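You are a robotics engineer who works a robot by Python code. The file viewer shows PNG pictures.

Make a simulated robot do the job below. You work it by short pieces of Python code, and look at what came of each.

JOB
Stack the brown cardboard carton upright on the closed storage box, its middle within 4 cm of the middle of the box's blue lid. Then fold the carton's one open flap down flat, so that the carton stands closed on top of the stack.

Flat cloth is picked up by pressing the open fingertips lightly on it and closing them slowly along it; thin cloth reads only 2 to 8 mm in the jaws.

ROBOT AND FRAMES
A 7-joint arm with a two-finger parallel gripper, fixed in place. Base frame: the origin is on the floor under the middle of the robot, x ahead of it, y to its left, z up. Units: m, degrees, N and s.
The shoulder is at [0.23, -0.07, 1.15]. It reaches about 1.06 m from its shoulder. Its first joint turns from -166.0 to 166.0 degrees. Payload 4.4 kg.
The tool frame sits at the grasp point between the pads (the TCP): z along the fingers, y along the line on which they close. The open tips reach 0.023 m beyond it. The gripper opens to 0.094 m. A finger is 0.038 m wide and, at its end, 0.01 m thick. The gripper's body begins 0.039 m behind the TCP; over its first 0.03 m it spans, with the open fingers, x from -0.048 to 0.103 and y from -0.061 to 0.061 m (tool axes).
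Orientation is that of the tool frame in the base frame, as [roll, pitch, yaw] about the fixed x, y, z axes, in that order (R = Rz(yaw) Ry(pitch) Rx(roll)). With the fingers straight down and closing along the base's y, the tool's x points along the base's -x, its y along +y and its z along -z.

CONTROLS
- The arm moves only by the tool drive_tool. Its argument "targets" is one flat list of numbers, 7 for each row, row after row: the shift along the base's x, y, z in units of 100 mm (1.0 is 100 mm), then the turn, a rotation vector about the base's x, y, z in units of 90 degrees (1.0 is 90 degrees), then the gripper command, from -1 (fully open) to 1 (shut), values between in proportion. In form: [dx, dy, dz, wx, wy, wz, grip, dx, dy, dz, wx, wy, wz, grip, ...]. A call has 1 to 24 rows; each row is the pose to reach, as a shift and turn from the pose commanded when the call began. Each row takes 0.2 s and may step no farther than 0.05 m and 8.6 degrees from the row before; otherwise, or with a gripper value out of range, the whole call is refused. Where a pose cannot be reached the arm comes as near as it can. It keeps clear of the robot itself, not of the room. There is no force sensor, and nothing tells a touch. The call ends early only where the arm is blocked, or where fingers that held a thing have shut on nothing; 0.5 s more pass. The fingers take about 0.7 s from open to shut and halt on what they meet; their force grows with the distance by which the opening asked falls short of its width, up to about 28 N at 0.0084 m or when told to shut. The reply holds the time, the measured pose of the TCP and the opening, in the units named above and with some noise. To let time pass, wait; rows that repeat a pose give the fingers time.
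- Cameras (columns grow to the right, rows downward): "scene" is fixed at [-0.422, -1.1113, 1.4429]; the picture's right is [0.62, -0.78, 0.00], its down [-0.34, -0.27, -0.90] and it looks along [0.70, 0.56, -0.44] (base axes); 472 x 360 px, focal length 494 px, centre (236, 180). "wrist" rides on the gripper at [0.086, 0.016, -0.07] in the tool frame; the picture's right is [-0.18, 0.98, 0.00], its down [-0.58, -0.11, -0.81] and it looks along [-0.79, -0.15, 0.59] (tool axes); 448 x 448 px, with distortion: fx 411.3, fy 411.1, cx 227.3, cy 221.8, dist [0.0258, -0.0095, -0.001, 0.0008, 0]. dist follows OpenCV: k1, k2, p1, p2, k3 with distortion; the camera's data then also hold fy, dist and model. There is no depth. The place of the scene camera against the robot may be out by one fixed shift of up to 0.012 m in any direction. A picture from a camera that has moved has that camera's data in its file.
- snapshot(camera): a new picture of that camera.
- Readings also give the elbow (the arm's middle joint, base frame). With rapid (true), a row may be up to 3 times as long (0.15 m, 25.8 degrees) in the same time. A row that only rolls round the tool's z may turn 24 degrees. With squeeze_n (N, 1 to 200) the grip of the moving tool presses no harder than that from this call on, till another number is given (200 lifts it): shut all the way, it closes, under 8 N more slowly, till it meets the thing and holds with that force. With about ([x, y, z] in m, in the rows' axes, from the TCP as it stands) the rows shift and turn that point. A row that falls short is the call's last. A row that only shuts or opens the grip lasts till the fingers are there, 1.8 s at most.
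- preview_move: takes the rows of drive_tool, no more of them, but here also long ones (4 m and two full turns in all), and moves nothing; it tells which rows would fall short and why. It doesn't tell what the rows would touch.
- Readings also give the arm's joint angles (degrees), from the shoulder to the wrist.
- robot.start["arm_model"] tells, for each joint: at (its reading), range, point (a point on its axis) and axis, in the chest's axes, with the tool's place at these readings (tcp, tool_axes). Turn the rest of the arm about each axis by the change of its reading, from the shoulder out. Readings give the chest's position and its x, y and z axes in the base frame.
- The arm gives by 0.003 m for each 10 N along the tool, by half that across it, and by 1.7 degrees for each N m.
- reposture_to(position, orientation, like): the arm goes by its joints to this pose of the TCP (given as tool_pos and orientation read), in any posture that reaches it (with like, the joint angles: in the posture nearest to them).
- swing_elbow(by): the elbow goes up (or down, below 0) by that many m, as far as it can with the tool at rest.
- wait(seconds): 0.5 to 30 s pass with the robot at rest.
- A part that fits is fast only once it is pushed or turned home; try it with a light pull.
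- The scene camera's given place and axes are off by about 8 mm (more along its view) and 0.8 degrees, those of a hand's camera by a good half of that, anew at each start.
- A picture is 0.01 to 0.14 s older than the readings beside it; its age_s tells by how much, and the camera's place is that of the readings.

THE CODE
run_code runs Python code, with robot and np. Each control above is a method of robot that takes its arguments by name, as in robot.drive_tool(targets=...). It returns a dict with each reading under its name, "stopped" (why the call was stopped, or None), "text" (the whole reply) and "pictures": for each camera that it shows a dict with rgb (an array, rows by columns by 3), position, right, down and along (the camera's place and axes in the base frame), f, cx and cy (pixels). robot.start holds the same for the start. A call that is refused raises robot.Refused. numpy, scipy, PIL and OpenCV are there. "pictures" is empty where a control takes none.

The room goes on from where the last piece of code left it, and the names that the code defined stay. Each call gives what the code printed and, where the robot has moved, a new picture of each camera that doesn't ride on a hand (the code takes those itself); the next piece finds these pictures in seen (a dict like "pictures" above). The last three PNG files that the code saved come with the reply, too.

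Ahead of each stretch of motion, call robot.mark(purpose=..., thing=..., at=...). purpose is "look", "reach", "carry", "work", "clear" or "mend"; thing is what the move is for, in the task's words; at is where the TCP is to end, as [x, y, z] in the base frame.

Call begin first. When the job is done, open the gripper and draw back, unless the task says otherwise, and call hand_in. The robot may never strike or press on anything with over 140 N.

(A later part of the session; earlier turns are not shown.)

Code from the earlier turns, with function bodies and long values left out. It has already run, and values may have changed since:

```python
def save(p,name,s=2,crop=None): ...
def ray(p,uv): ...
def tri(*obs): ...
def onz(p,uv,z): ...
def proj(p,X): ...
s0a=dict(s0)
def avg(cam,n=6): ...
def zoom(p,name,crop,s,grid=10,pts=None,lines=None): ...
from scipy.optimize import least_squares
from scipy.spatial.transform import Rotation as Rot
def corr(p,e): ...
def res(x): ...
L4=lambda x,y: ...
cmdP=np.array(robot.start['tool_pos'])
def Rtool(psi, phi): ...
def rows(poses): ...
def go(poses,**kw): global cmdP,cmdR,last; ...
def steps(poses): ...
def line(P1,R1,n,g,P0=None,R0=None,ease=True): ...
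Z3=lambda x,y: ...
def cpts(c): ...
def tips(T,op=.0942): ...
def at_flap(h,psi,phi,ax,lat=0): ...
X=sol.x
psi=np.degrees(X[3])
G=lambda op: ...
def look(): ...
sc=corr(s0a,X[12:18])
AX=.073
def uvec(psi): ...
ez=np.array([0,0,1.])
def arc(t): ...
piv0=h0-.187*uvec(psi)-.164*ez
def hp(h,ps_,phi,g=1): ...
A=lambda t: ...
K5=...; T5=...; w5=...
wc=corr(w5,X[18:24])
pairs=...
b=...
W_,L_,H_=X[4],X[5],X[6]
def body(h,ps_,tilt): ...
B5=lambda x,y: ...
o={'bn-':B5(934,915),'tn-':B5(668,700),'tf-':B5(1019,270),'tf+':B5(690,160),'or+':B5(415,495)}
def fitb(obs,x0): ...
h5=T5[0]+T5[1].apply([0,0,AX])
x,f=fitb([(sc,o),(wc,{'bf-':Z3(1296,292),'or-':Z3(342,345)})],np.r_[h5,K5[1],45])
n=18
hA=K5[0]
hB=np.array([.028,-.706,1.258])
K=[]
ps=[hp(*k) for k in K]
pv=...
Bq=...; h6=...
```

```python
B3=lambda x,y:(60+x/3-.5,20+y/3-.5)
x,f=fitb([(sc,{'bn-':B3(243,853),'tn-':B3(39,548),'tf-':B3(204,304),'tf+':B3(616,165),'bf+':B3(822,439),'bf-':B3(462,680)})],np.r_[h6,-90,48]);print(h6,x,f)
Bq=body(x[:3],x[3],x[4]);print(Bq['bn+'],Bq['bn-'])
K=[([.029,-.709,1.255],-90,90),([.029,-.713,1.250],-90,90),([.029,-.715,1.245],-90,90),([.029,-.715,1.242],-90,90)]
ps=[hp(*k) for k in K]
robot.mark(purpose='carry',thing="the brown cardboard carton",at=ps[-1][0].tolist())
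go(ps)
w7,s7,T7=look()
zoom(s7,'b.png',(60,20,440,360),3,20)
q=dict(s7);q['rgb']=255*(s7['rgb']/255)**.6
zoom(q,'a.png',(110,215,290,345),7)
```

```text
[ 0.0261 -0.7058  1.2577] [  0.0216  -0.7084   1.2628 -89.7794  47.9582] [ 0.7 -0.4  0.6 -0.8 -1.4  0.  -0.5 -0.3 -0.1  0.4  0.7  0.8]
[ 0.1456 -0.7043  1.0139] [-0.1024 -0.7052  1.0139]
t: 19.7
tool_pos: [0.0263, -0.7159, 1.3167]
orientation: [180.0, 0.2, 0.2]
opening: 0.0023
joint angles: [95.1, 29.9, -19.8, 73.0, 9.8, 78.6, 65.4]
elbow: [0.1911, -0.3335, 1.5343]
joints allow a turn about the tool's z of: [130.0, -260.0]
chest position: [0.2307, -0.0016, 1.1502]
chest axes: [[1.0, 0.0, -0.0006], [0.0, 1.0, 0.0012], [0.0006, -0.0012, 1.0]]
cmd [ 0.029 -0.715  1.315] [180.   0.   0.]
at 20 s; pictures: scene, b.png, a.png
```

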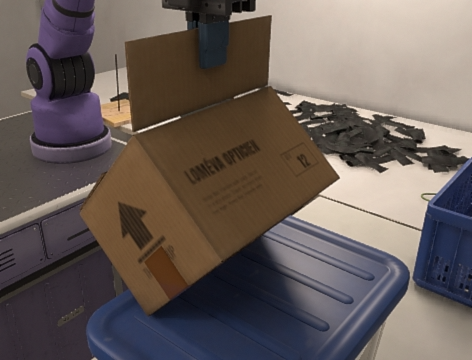

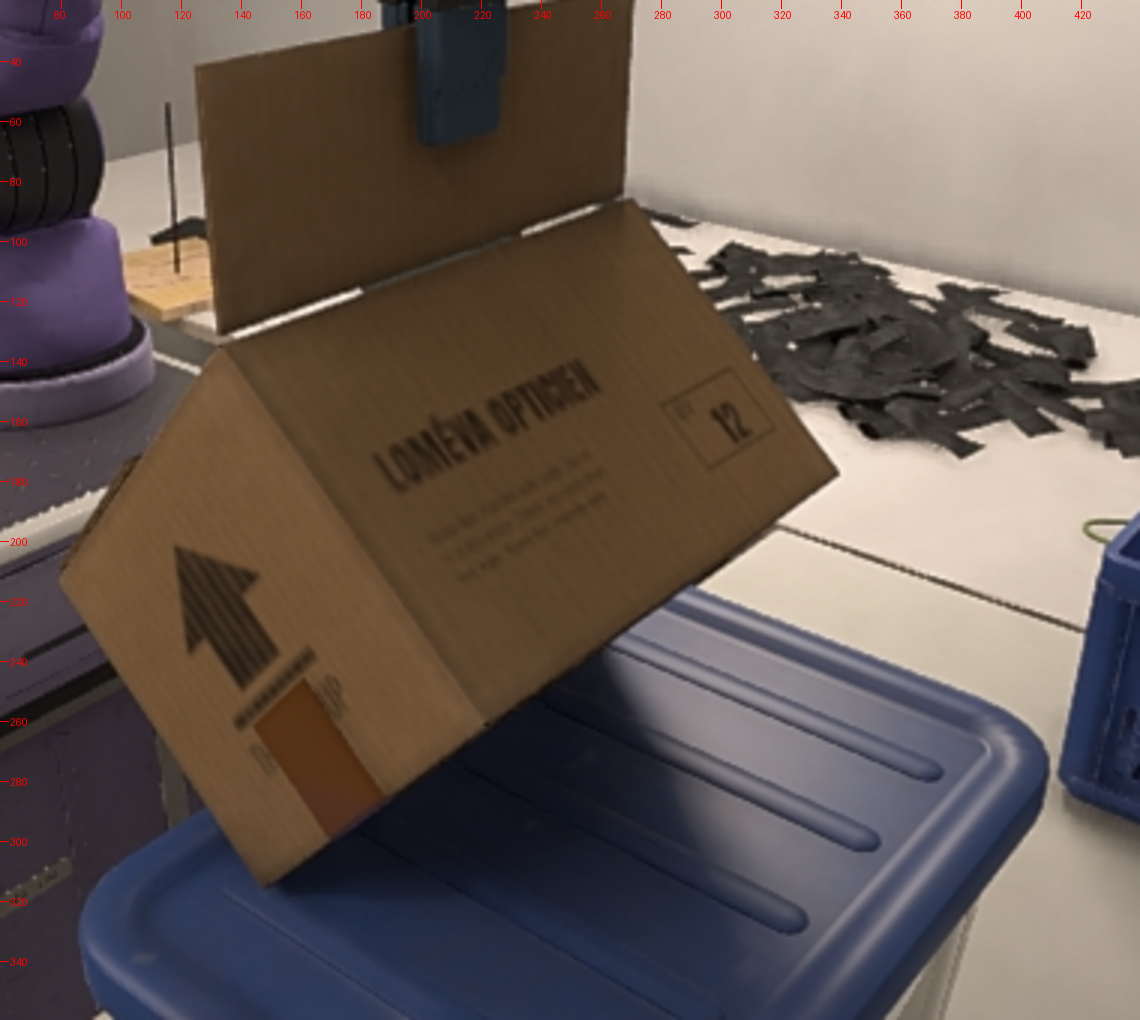

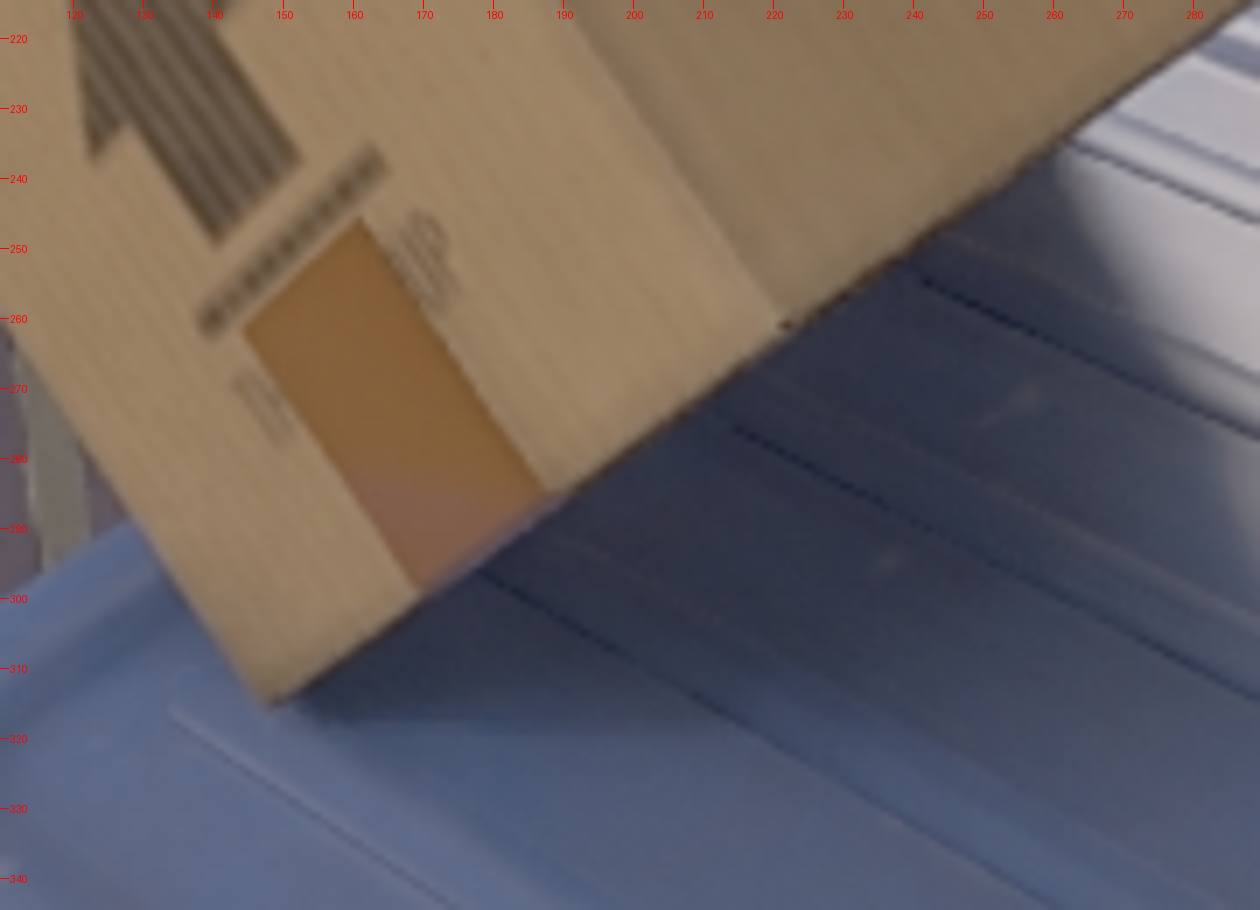

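```python
r_=.247;py=-.711;pz=1.2412-r_
def arcK(th,py,pz,phi): t=np.radians(th);return ([.029,py-r_*np.sin(t),pz+r_*np.cos(t)],-90,phi)
K=[arcK(2.5,py,pz,90),arcK(5.5,py,pz,90.5),arcK(9,py,pz,91),arcK(12.5,py-.001,pz,92),arcK(15,py-.001,pz,93)]
ps=[hp(*k) for k in K];print(steps(ps))
robot.mark(purpose='carry',thing="the brown cardboard carton",at=ps[-1][0].tolist())
go(ps)
w8,s8,T8=look()
zoom(s8,'b.png',(60,20,440,360),3,20)
q=dict(s8);q['rgb']=255*(s8['rgb']/255)**.6
zoom(q,'a.png',(110,215,290,345),7)
```

```text
[(0.007, 0.0), (0.012, 0.5), (0.014, 0.5), (0.015, 1.0), (0.01, 1.0)]
t: 21.1
tool_pos: [0.0275, -0.7735, 1.3087]
orientation: [176.9, 0.1, 0.1]
opening: 0.0023
joint angles: [96.1, 36.7, -19.2, 62.5, 12.6, 79.6, 66.5]
elbow: [0.1813, -0.3759, 1.5021]
joints allow a turn about the tool's z of: [120.0, -260.0]
chest position: [0.2306, -0.0016, 1.1502]
chest axes: [[1.0, 0.0, -0.0006], [0.0, 1.0, 0.0012], [0.0006, -0.0012, 1.0]]
cmd [ 0.029  -0.7721  1.3057] [177.   0.   0.]
at 21 s; pictures: scene, b.png, a.png
```

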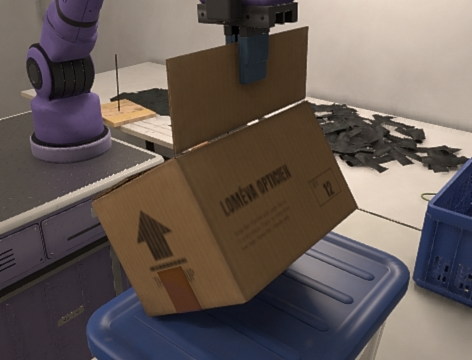

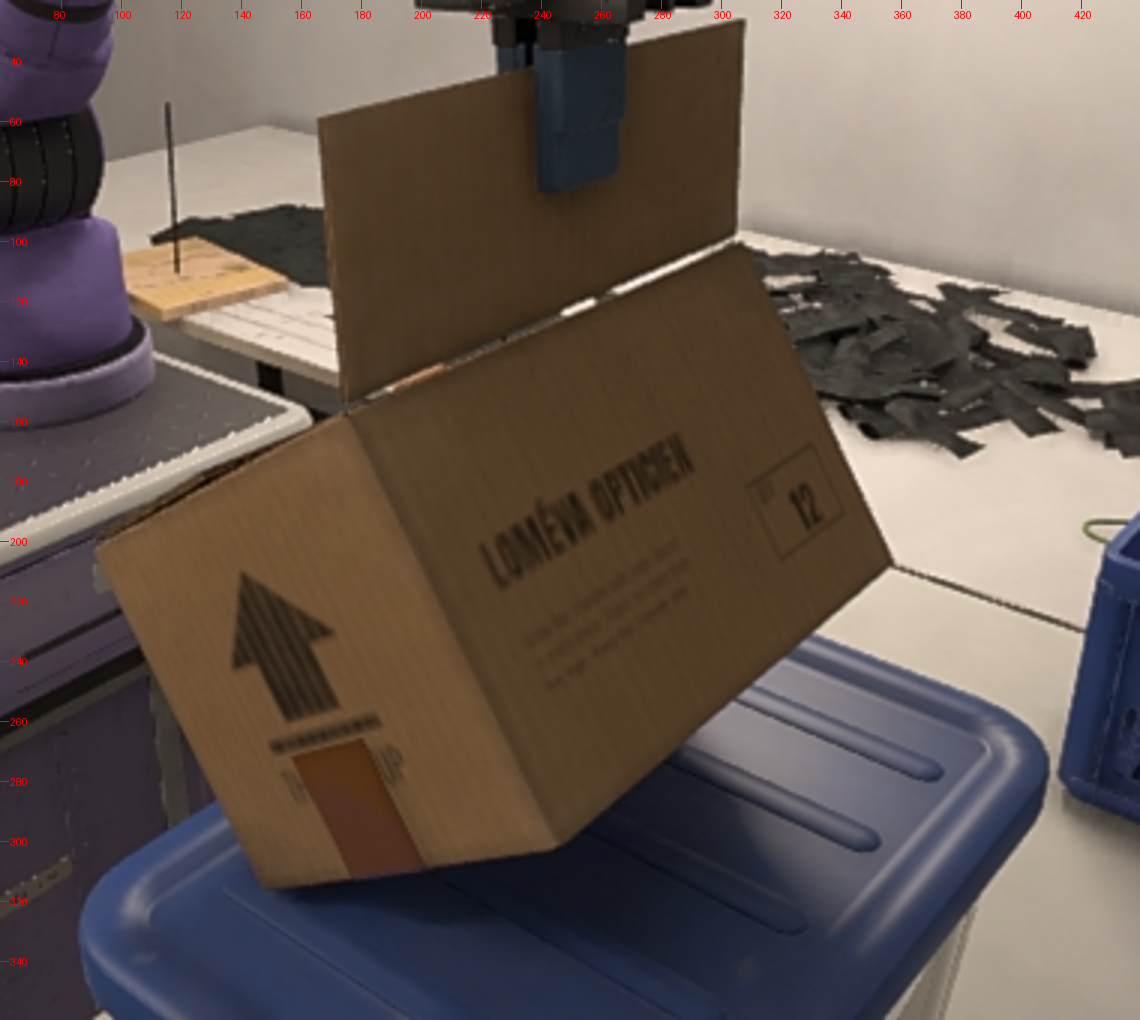

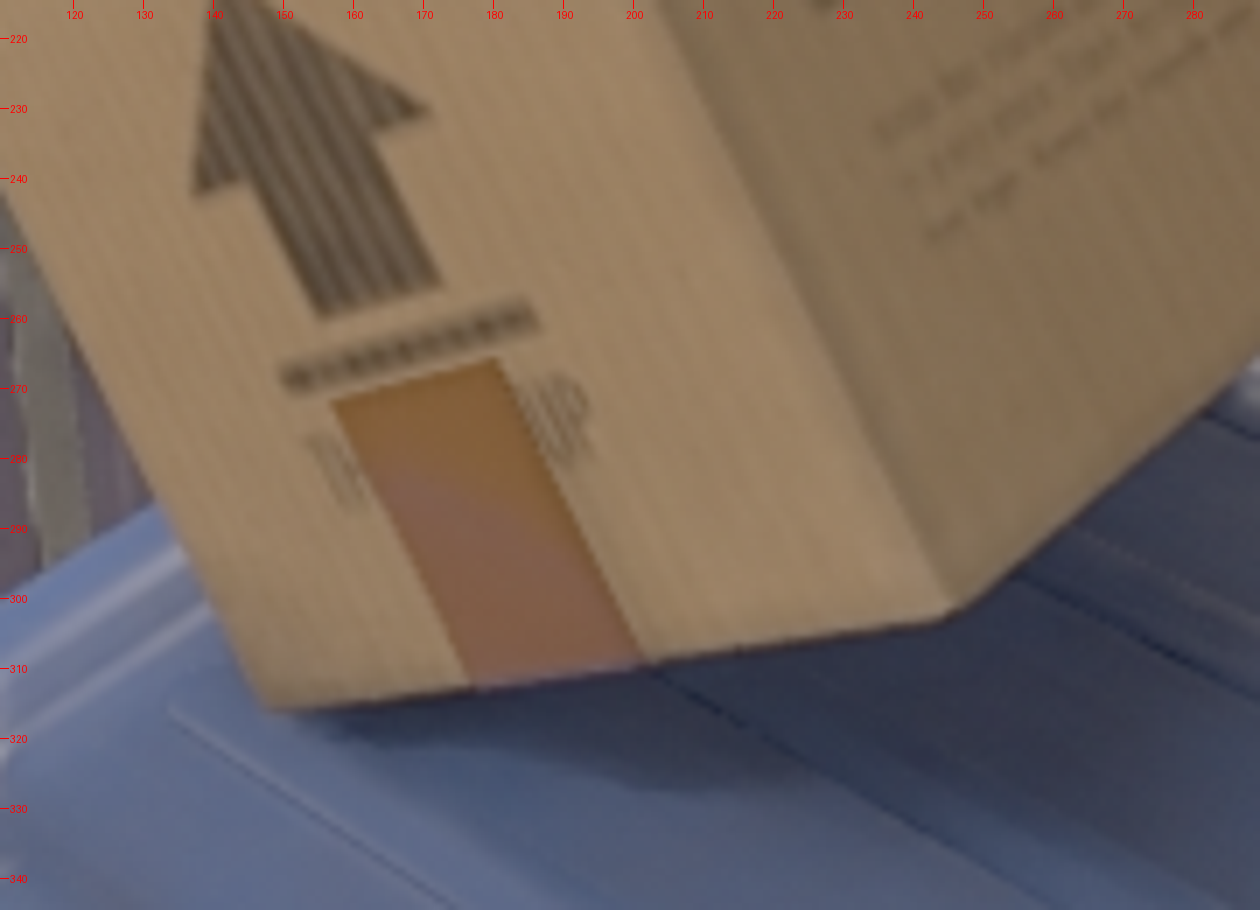

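```python
K=[arcK(t,y,.9956,ph) for t,y,ph in [(17.5,-.713,94),(22,-.7133,95.5),(27,-.7136,97.5),(32,-.714,99.5),(37,-.714,101.5),(41.5,-.714,103),(45,-.714,104),(47.5,-.714,104.7),(48.7,-.714,105)]]
print(K[-1])
ps=[hp(*k) for k in K];print(steps(ps))
robot.mark(purpose='carry',thing="the brown cardboard carton",at=ps[-1][0].tolist())
go(ps)
w9,s9,T9=look();h9=T9[0]+T9[1].apply([0,0,AX]);print(h9)
zoom(s9,'b.png',(60,20,440,360),3,20)
zoom(w9,'a.png',(0,0,448,320),3,20)
```

```text
([0.029, np.float64(-0.8995622409753672), np.float64(1.1586204119863515)], -90, 105)
[(0.01, 1.0), (0.018, 1.5), (0.02, 2.0), (0.02, 2.0), (0.02, 2.0), (0.018, 1.5), (0.014, 1.0), (0.01, 0.7), (0.005, 0.3)]
t: 23.4
tool_pos: [0.0277, -0.8819, 1.2293]
orientation: [165.0, 0.1, 0.0]
opening: 0.0023
joint angles: [97.6, 49.1, -17.0, 51.4, 18.6, 67.2, 67.3]
elbow: [0.167, -0.4444, 1.4241]
joints allow a turn about the tool's z of: [110.0, -260.0]
chest position: [0.2307, -0.0019, 1.1502]
chest axes: [[1.0, 0.0, -0.0006], [0.0, 1.0, 0.0015], [0.0006, -0.0015, 1.0]]
cmd [ 0.029  -0.8807  1.2291] [165.   0.   0.]
[ 0.0276 -0.9008  1.1588]
at 23 s; pictures: scene, b.png, a.png
```

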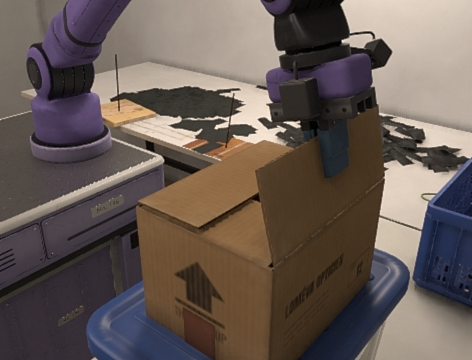

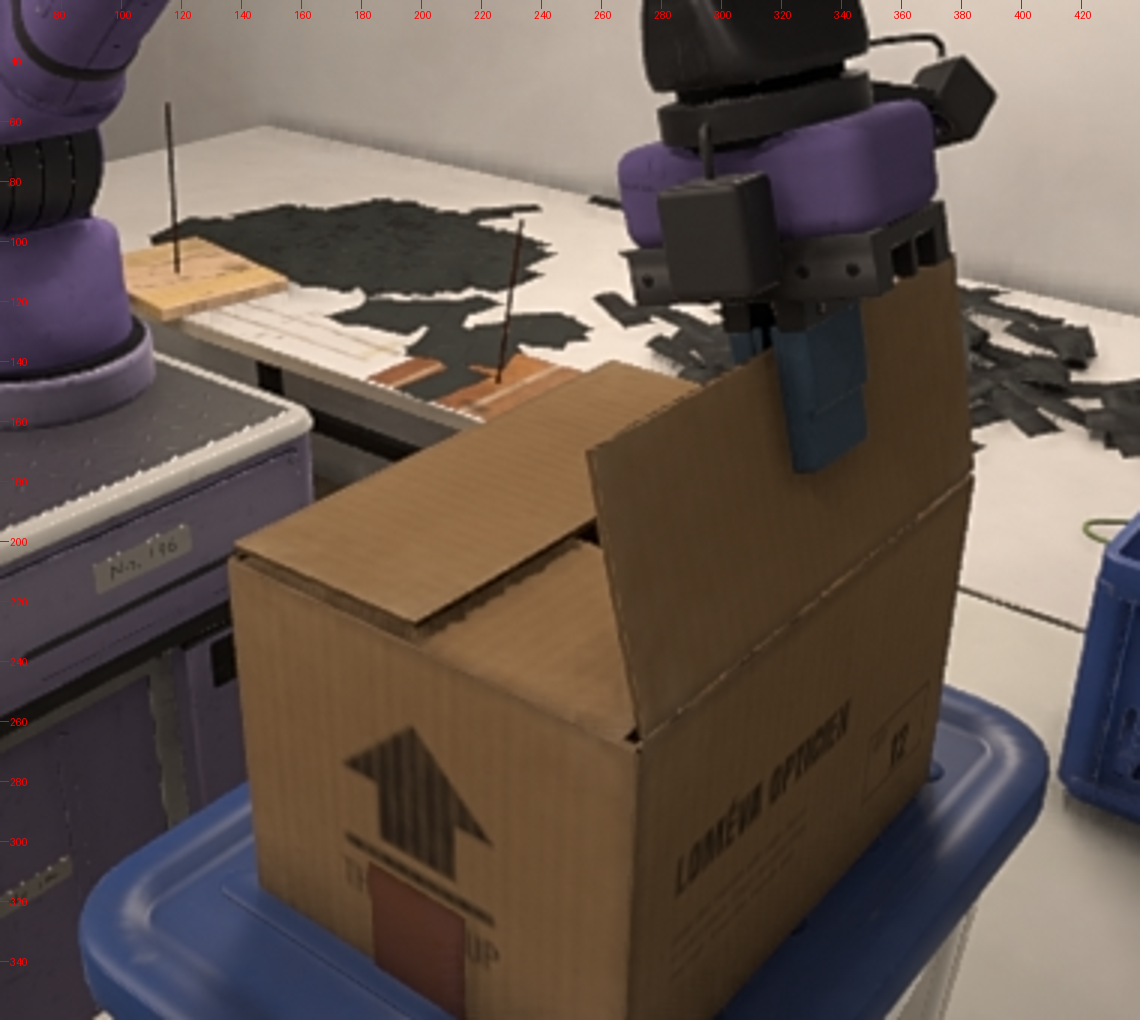

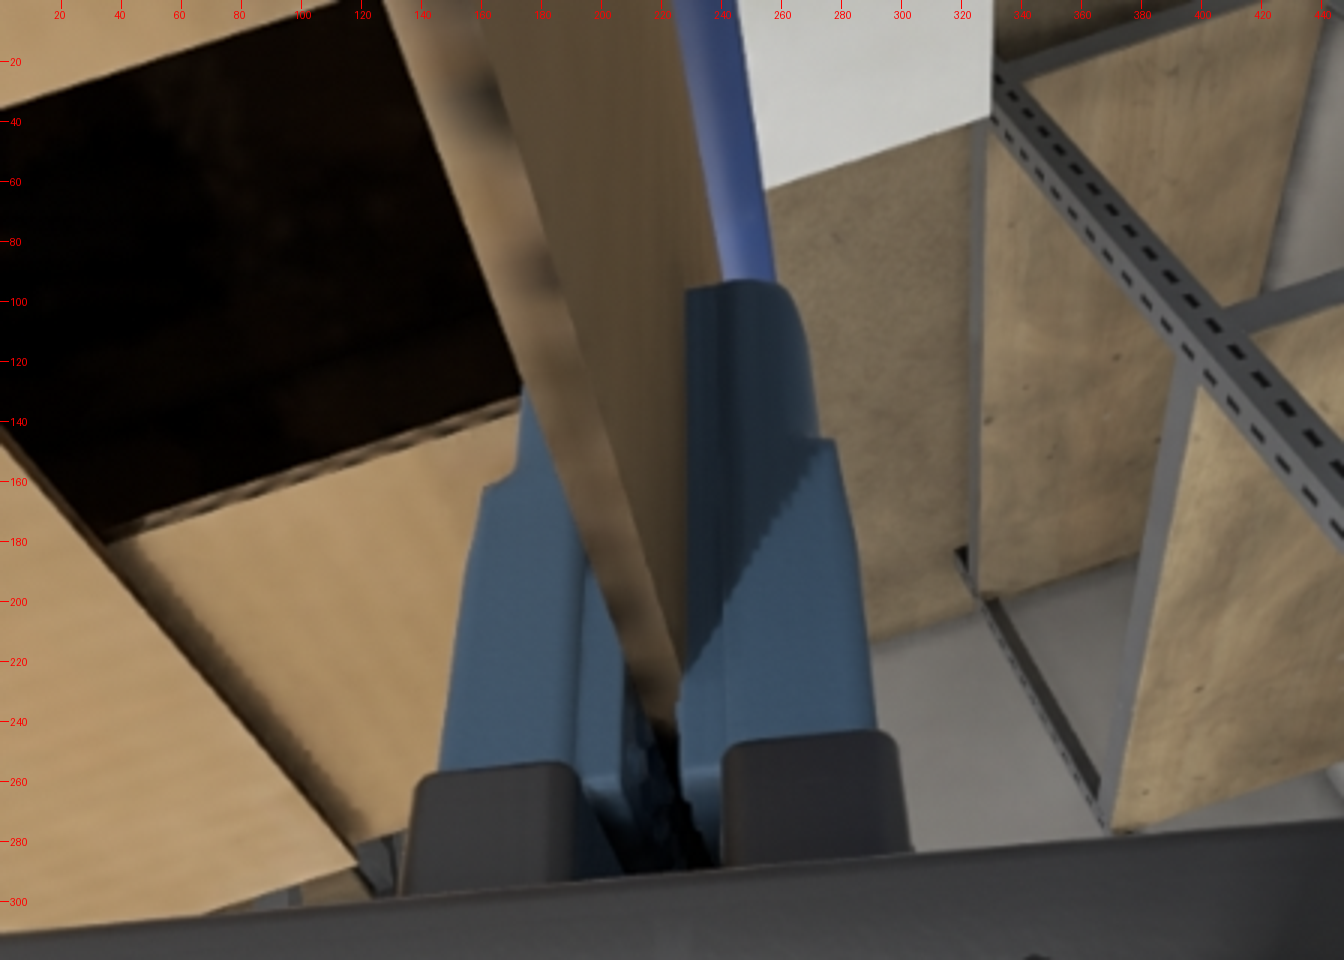

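```python
x,f=fitb([(sc,{'bn-':B3(262,886),'tn-':B3(230,557),'tf-':B3(640,750),'tf+':B3(974,476),'bf+':B3(929,786)})],np.r_[h9,-90,0]);print(h9,x,f)
Bq=body(x[:3],x[3],x[4]);print('centre',(Bq['bn+']+Bq['bf-'])/2)
if abs(x[4])<2:
    hc=np.array([.029,-.8996,1.1586]);R=Rtool(-90,105)
    ps=[(at_flap(hc,-90,105,a,l),R,g) for a,l,g in [(.073,0,.5),(.076,0,0),(.082,-.003,-.5),(.088,-.008,-1),(.091,-.011,-1)]]
    robot.mark(purpose='clear',thing="the brown cardboard carton",at=ps[-1][0].tolist())
    go(ps)
    w10,s10,T10=look()
    zoom(s10,'b.png',(60,20,440,360),3,20)
    zoom(w10,'a.png',(0,0,448,320),3,20)
```

```text
[ 0.0276 -0.9008  1.1588] [  0.0207  -0.9029   1.1624 -90.333   -0.3506] [-0.   0.1  0.3  0.6 -0.8  0.8  1.  -0.1 -0.2 -2. ]
centre [ 0.0213 -0.8082  0.999 ]
t: 25.1
tool_pos: [0.028, -0.8653, 1.2433]
orientation: [165.0, -0.1, 0.1]
opening: 0.0938
joint angles: [97.4, 46.1, -17.2, 55.0, 18.6, 66.5, 66.6]
elbow: [0.1729, -0.4291, 1.4442]
joints allow a turn about the tool's z of: [120.0, -260.0]
chest position: [0.2307, -0.0019, 1.1502]
chest axes: [[1.0, 0.0, -0.0006], [0.0, 1.0, 0.0015], [0.0006, -0.0015, 1.0]]
cmd [ 0.029  -0.8654  1.2437] [165.   0.   0.]
at 25 s; pictures: scene, b.png, a.png
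```

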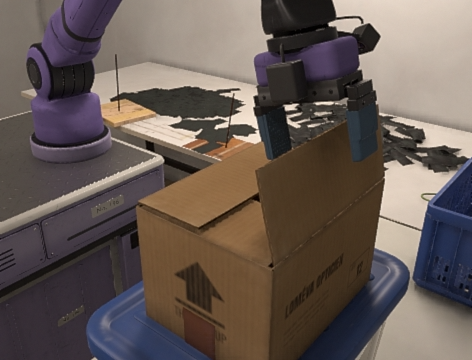

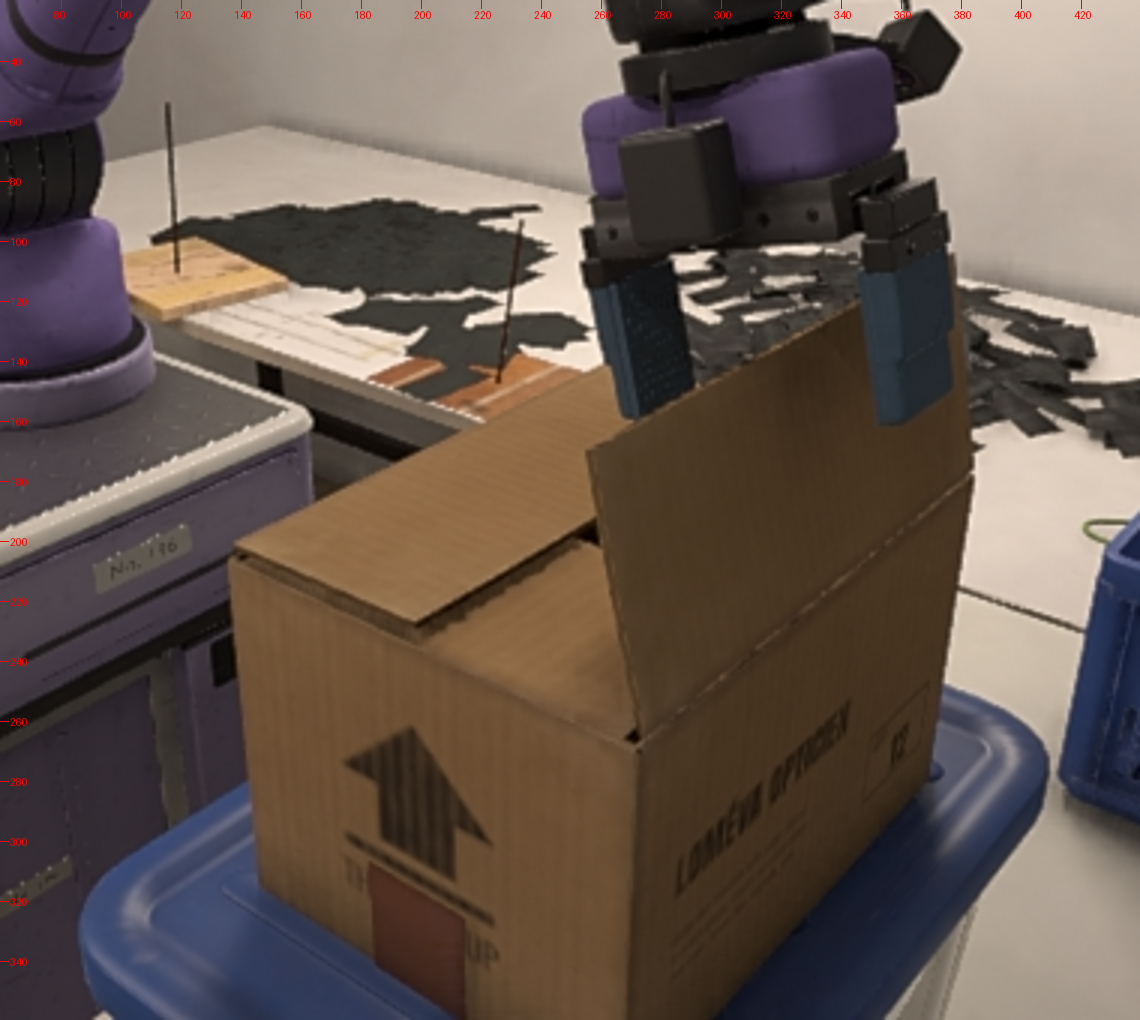

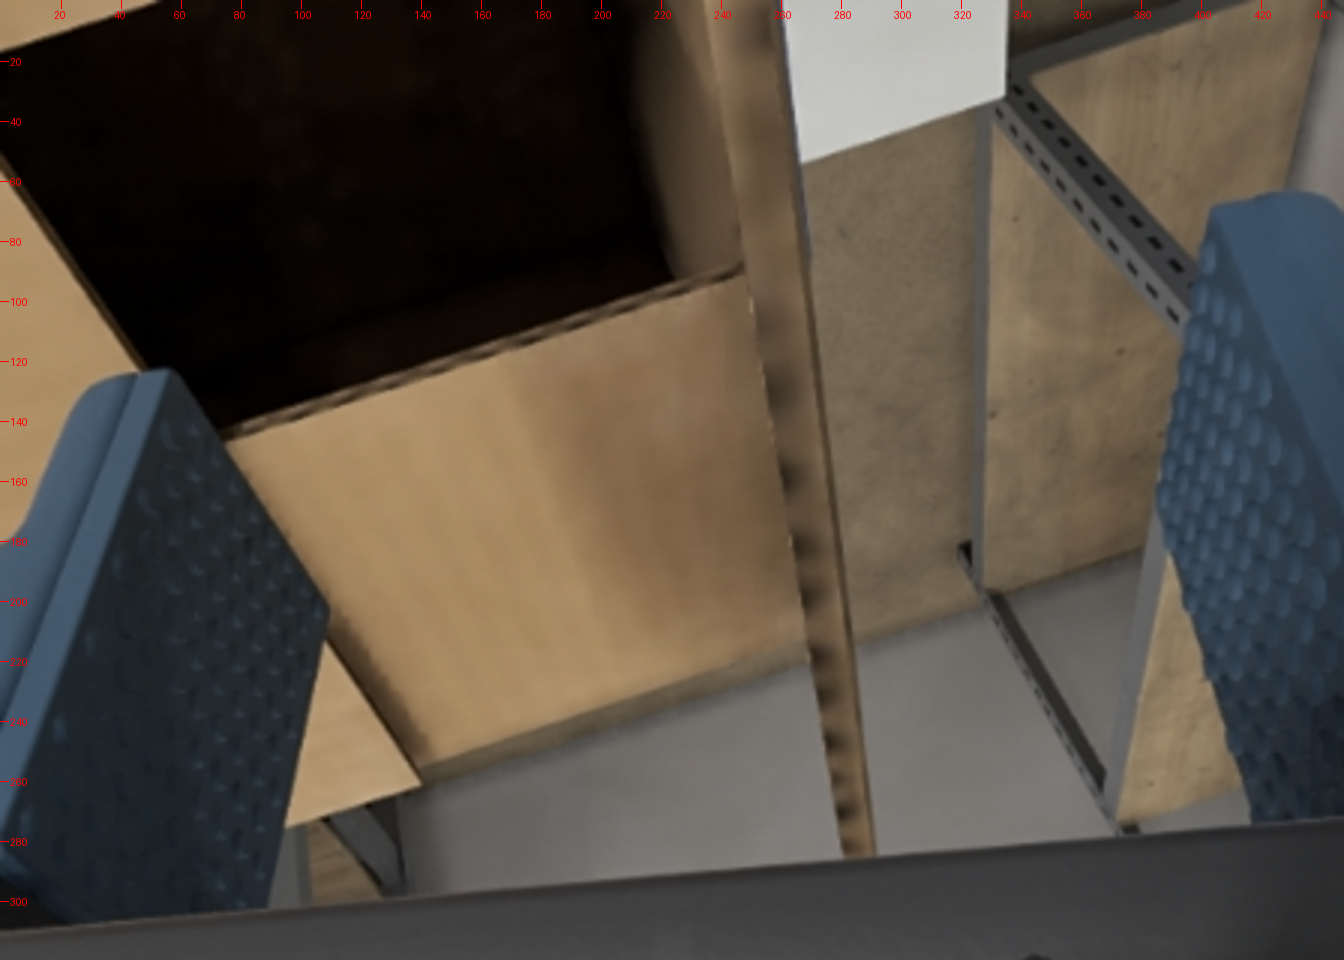

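```python
wc=corr(w10,X[18:24]);wc9=corr(w9,X[18:24])
print('oe-',tri((wc,Z3(422,785)),(sc,B3(416,621))),tri((wc9,Z3(358,864)),(sc,B3(416,621))))
for z in (1.158,1.163,1.168):
    print(z,onz(wc,Z3(422,785),z),onz(wc,Z3(225,442),z),onz(wc,Z3(5,170),z),'| scene',onz(sc,B3(416,621),z),onz(sc,B3(236,543),z),onz(sc,B3(613,361),z))
print('flap tip corners',[onz(sc,B3(*a),1.2505) for a in [(590,451),(954,254)]])
def tipPose(h,ang,r,phit,off=.0015):
    R=Rtool(-90,phit);c=at_flap(h,-90,ang,r,off)
    return (c-R.apply([0,.047,.023]),R,-1)
hf=np.array([.029,-.8996,1.1615])
seq=[(82,.074,104),(93,.07,102),(105,.068,100),(117,.068,98),(129,.068,96),(141,.068,93),(152,.068,90),(162,.068,87),(170,.068,85),(176,.068,84),(179,.068,84),(180,.068,84)]
ps=[tipPose(hf,*a) for a in seq];print(steps(ps))
for p,R,g in ps: print(p,(p+R.apply([0,.047,.023]))[1:],(p+R.apply([0,.057,.023]))[1:],(p+R.apply([0,-.047,.023]))[1:])
print(robot.preview_move(targets=rows(ps))['text'])
```

```text
oe- (array([-0.0948, -0.8036,  1.1623]), [0.001, 0.001]) (array([-0.0953, -0.8038,  1.1628]), [0.0007, 0.0007])
1.158 [-0.0995 -0.8031  1.158 ] [ 0.0006 -0.8087  1.158 ] [ 0.0479 -0.8046  1.158 ] | scene [-0.0893 -0.7974  1.158 ] [-0.0909 -0.7046  1.158 ] [ 0.1547 -0.707   1.158 ]
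1.163 [-0.0927 -0.8049  1.163 ] [ 0.0043 -0.8104  1.163 ] [ 0.0501 -0.8064  1.163 ] | scene [-0.0951 -0.8029  1.163 ] [-0.0967 -0.7118  1.163 ] [ 0.1445 -0.7143  1.163 ]
1.168 [-0.0859 -0.8068  1.168 ] [ 0.008  -0.8121  1.168 ] [ 0.0523 -0.8082  1.168 ] | scene [-0.101  -0.8085  1.168 ] [-0.1025 -0.7191  1.168 ] [ 0.1342 -0.7215  1.168 ]
flap tip corners [array([-0.0968, -0.8768,  1.2505]), array([ 0.1465, -0.8798,  1.2505])]
[(0.006, 1.0), (0.014, 2.0), (0.014, 2.0), (0.013, 2.0), (0.013, 2.0), (0.012, 3.0), (0.01, 3.0), (0.009, 3.0), (0.008, 2.0), (0.006, 1.0), (0.004, 0.0), (0.001, 0.0)]
[ 0.029  -0.8602  1.2455] [-0.9114  1.2346] [-0.9211  1.237 ] [-0.8202  1.2118]
[ 0.029  -0.8467  1.2442] [-0.8974  1.2315] [-0.9072  1.2336] [-0.8055  1.2119]
[ 0.029  -0.8332  1.2421] [-0.8834  1.2276] [-0.8933  1.2293] [-0.7909  1.2112]
[ 0.029  -0.8203  1.239 ] [-0.8701  1.2228] [-0.88    1.2242] [-0.777   1.2097]
[ 0.029  -0.8088  1.2333] [-0.858   1.2153] [-0.8679  1.2163] [-0.7645  1.2055]
[ 0.029  -0.7996  1.226 ] [-0.8477  1.2055] [-0.8577  1.206 ] [-0.7538  1.2005]
[ 0.029  -0.7933  1.2177] [-0.8403  1.1947] [-0.8503  1.1947] [-0.7463  1.1947]
[ 0.029  -0.7897  1.2094] [-0.8354  1.1839] [-0.8454  1.1834] [-0.7415  1.1889]
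[ 0.029  -0.7881  1.2018] [-0.8329  1.1748] [-0.8429  1.1739] [-0.7393  1.183 ]
[ 0.029  -0.7875  1.1955] [-0.8319  1.1677] [-0.8418  1.1667] [-0.7384  1.1776]
[ 0.029  -0.7873  1.192 ] [-0.8316  1.1642] [-0.8416  1.1631] [-0.7382  1.174 ]
[ 0.029  -0.7873  1.1908] [-0.8316  1.163 ] [-0.8415  1.162 ] [-0.7381  1.1728]
every row is in reach
at 25 s; pictures: scene
```

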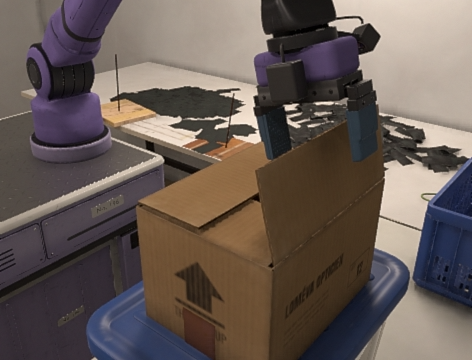

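```python
hf=np.array([.029,-.8996,1.1608])
ps=[tipPose(hf,*a) for a in seq[:-2]+[(180,.068,84)]]
robot.mark(purpose='work',thing="the carton's open flap",at=ps[-1][0].tolist())
go(ps)
w11,s11,T11=look();print(T11[0]+T11[1].apply([0,.05,.023]))
zoom(s11,'b.png',(120,110,400,300),5,20)
zoom(w11,'a.png',(0,0,448,320),3,20)
```

```text
t: 27.7
tool_pos: [0.0279, -0.7875, 1.1916]
orientation: [-174.0, 0.1, 0.0]
opening: 0.0938
joint angles: [95.9, 45.4, -18.8, 63.5, 11.5, 78.5, 67.0]
elbow: [0.1764, -0.4286, 1.4474]
joints allow a turn about the tool's z of: [120.0, -270.0]
chest position: [0.2307, -0.0019, 1.1502]
chest axes: [[1.0, 0.0, -0.0006], [0.0, 1.0, 0.0015], [0.0006, -0.0015, 1.0]]
cmd [ 0.029  -0.7873  1.1901] [-174.    0.    0.]
[ 0.0279 -0.8348  1.1635]
at 28 s; pictures: scene, b.png, a.png
```

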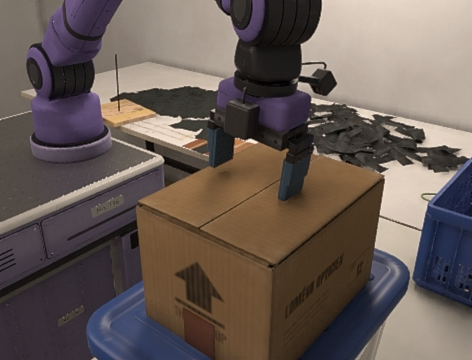

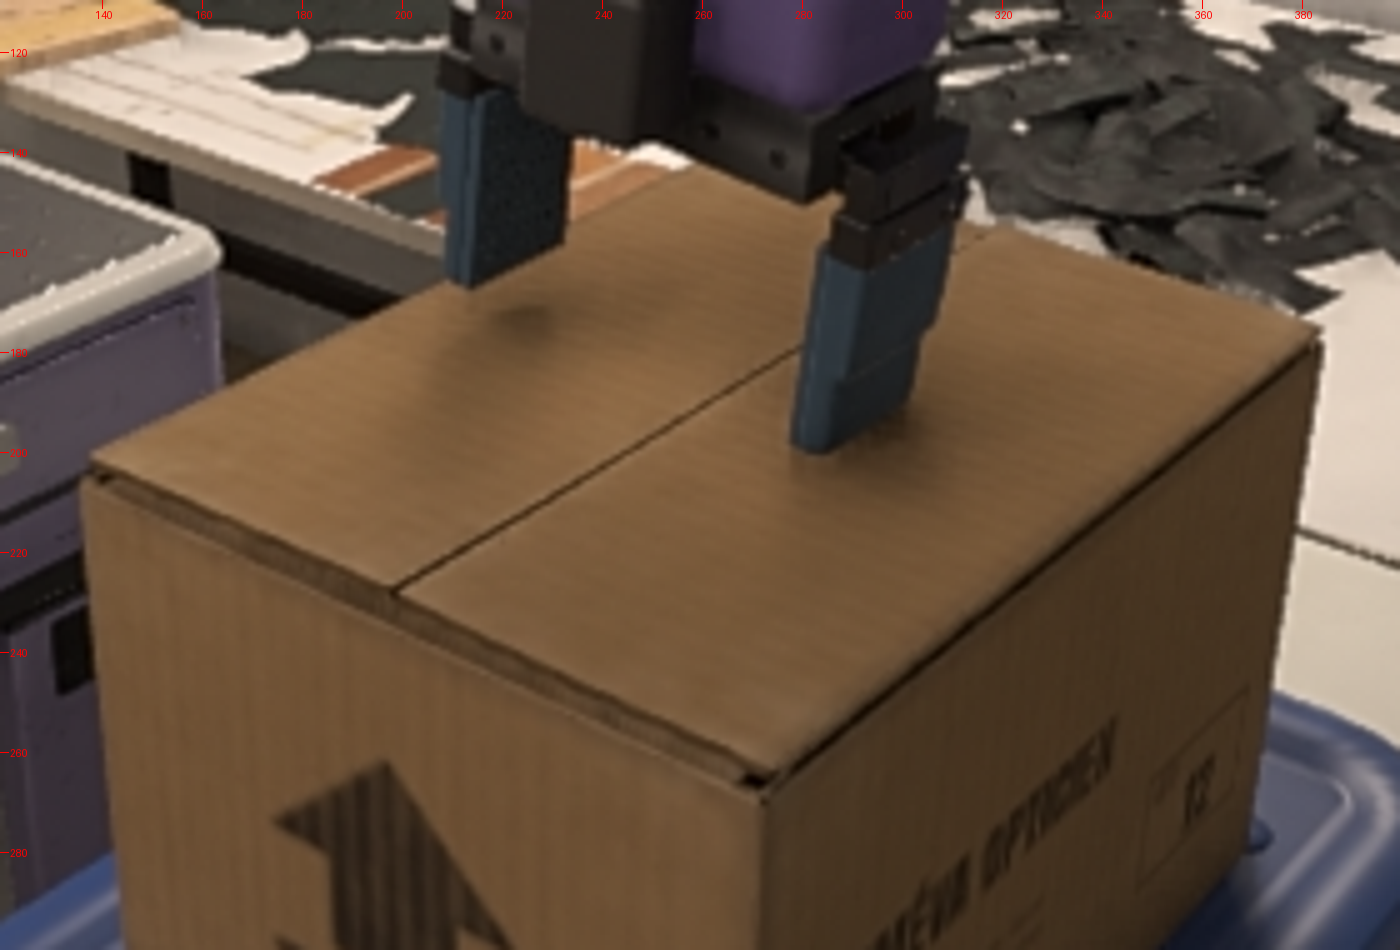

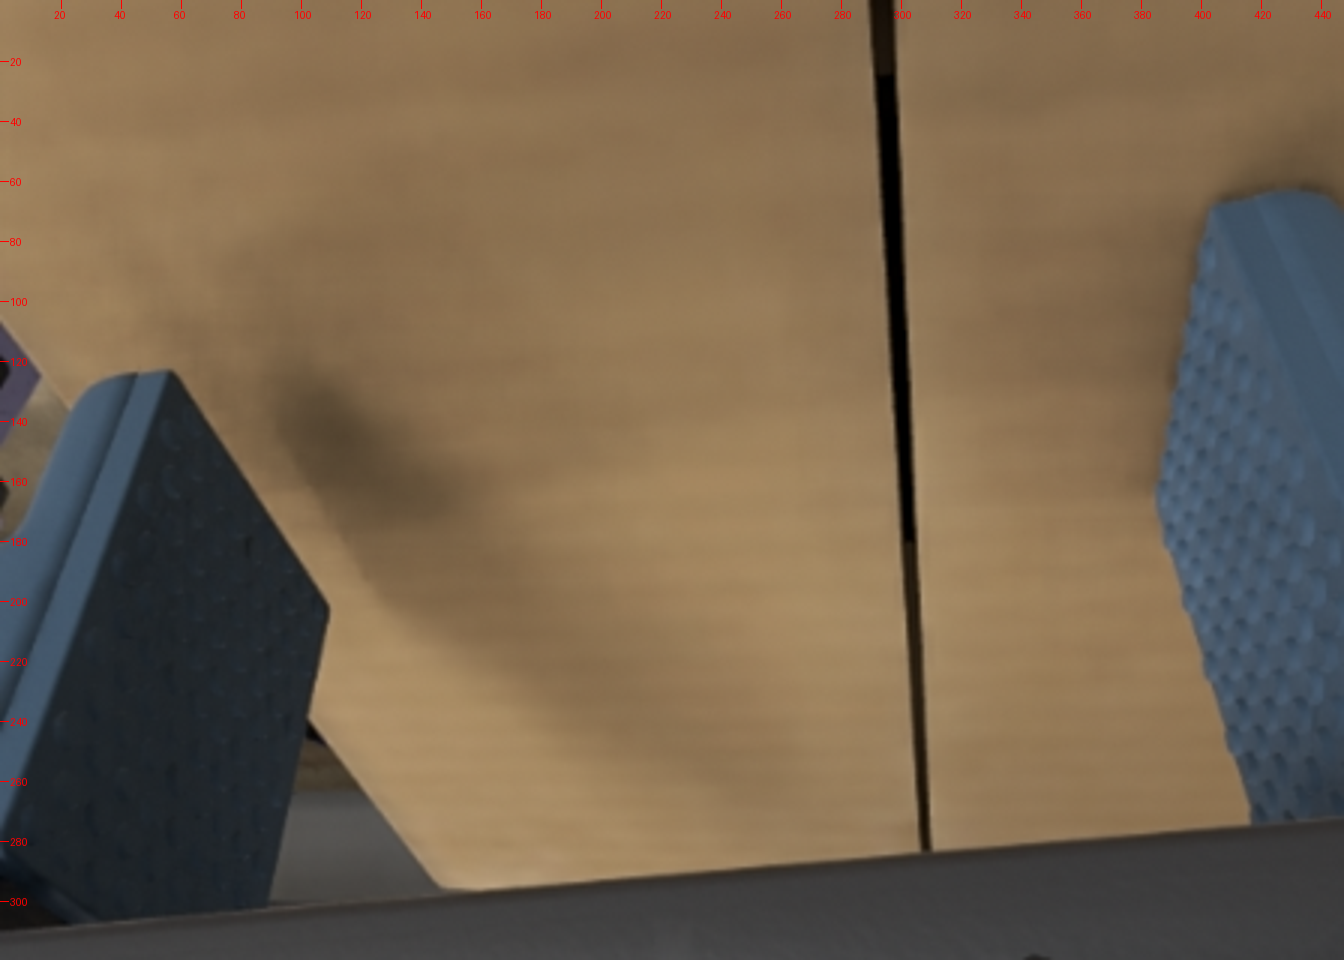

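```python
P0=cmdP.copy()
ps=[(P0+np.array(d),Rtool(-90,ph),-1) for d,ph in [((0,0,.008),84),((0,.002,.028),84.5),((.003,.009,.056),86),((.007,.022,.085),87.5),((.012,.04,.11),89),((.016,.055,.125),90),((.018,.062,.13),90)]]
robot.mark(purpose='clear',thing="the brown cardboard carton",at=ps[-1][0].tolist())
go(ps)
w12,s12,T12=look()
import time;time.sleep(2.5)
s13=avg('scene')
zoom(s13,'b.png',(60,20,472,360),3,20,pts=proj(sc,np.array([Bq[k] for k in ('bn-','tn-','tf-','tf+','bf+')])))
d=dict(s13);d['rgb']=np.abs(s13['rgb']*(s0a['rgb'][:40,380:].mean()/s13['rgb'][:40,380:].mean())-s0a['rgb'])*3
zoom(d,'a.png',(0,0,472,360),2,0)
print('offset',np.linalg.norm(((Bq['bn+']+Bq['bf-'])/2)[:2]-[.028,-.799]))
```

```text
t: 29.5
tool_pos: [0.0462, -0.7257, 1.3196]
orientation: [179.9, 0.4, 0.0]
opening: 0.0938
joint angles: [92.8, 30.6, -21.0, 71.5, 10.5, 79.6, 66.9]
elbow: [0.2033, -0.3381, 1.5307]
joints allow a turn about the tool's z of: [130.0, -260.0]
chest position: [0.2307, -0.0017, 1.1502]
chest axes: [[1.0, -0.0001, -0.0007], [0.0001, 1.0, 0.0012], [0.0007, -0.0012, 1.0]]
cmd [ 0.047  -0.7253  1.3201] [180.   0.   0.]
offset 0.011400128700947964
at 29 s; pictures: scene, b.png, a.png
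```

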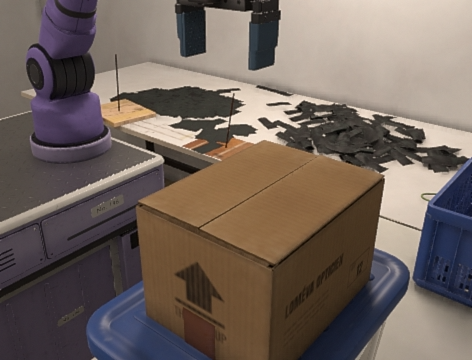

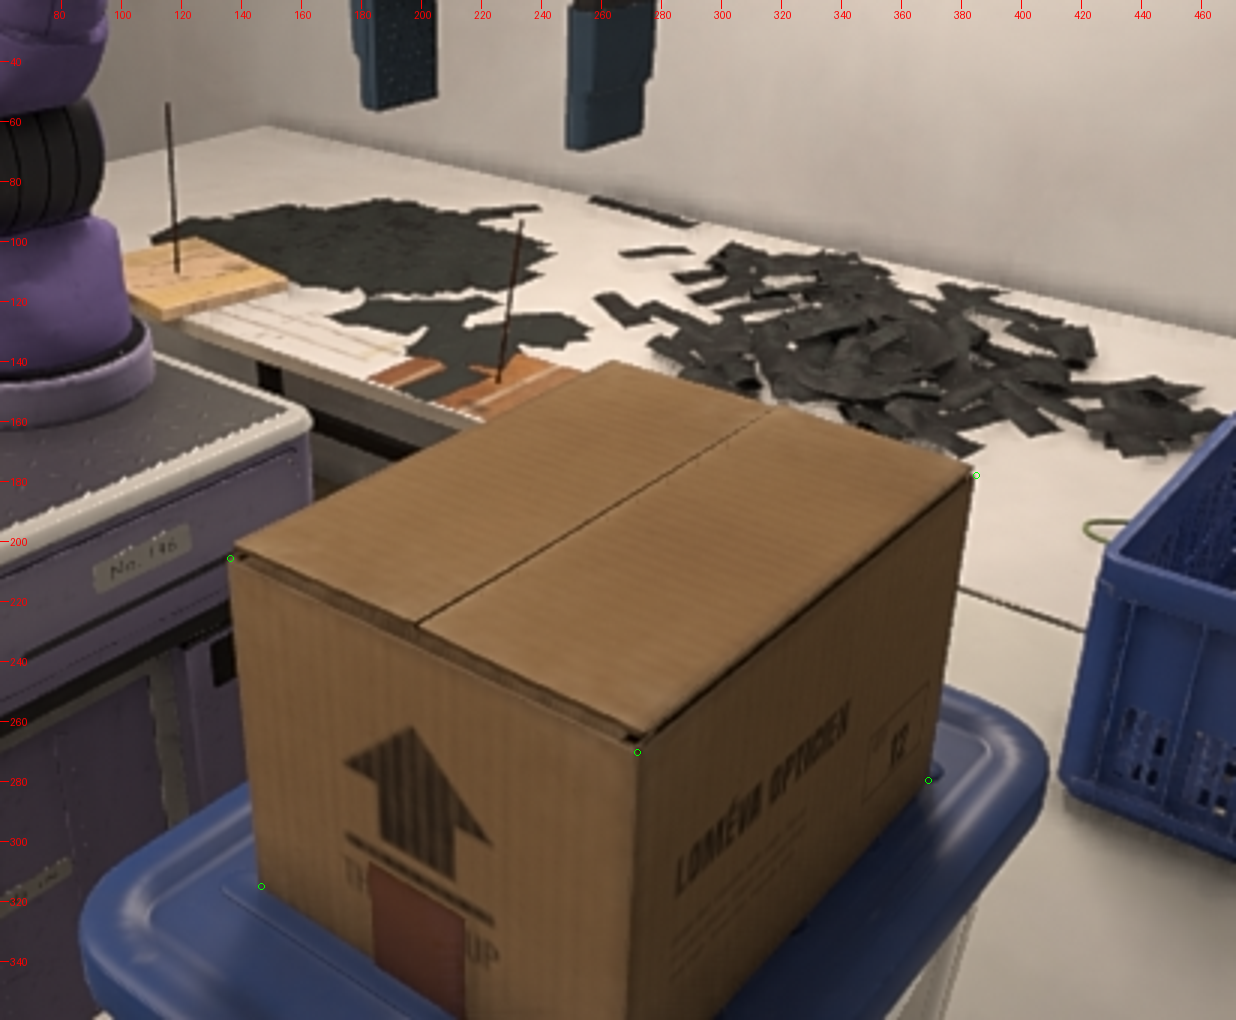

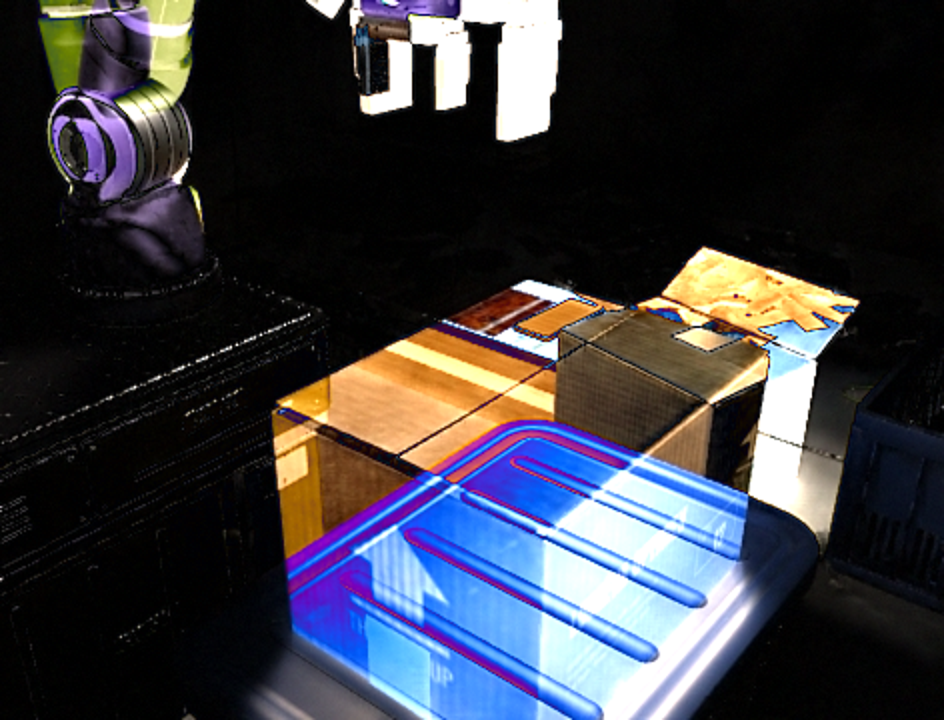

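Request:
hand_in()

```text
Handed in.
```

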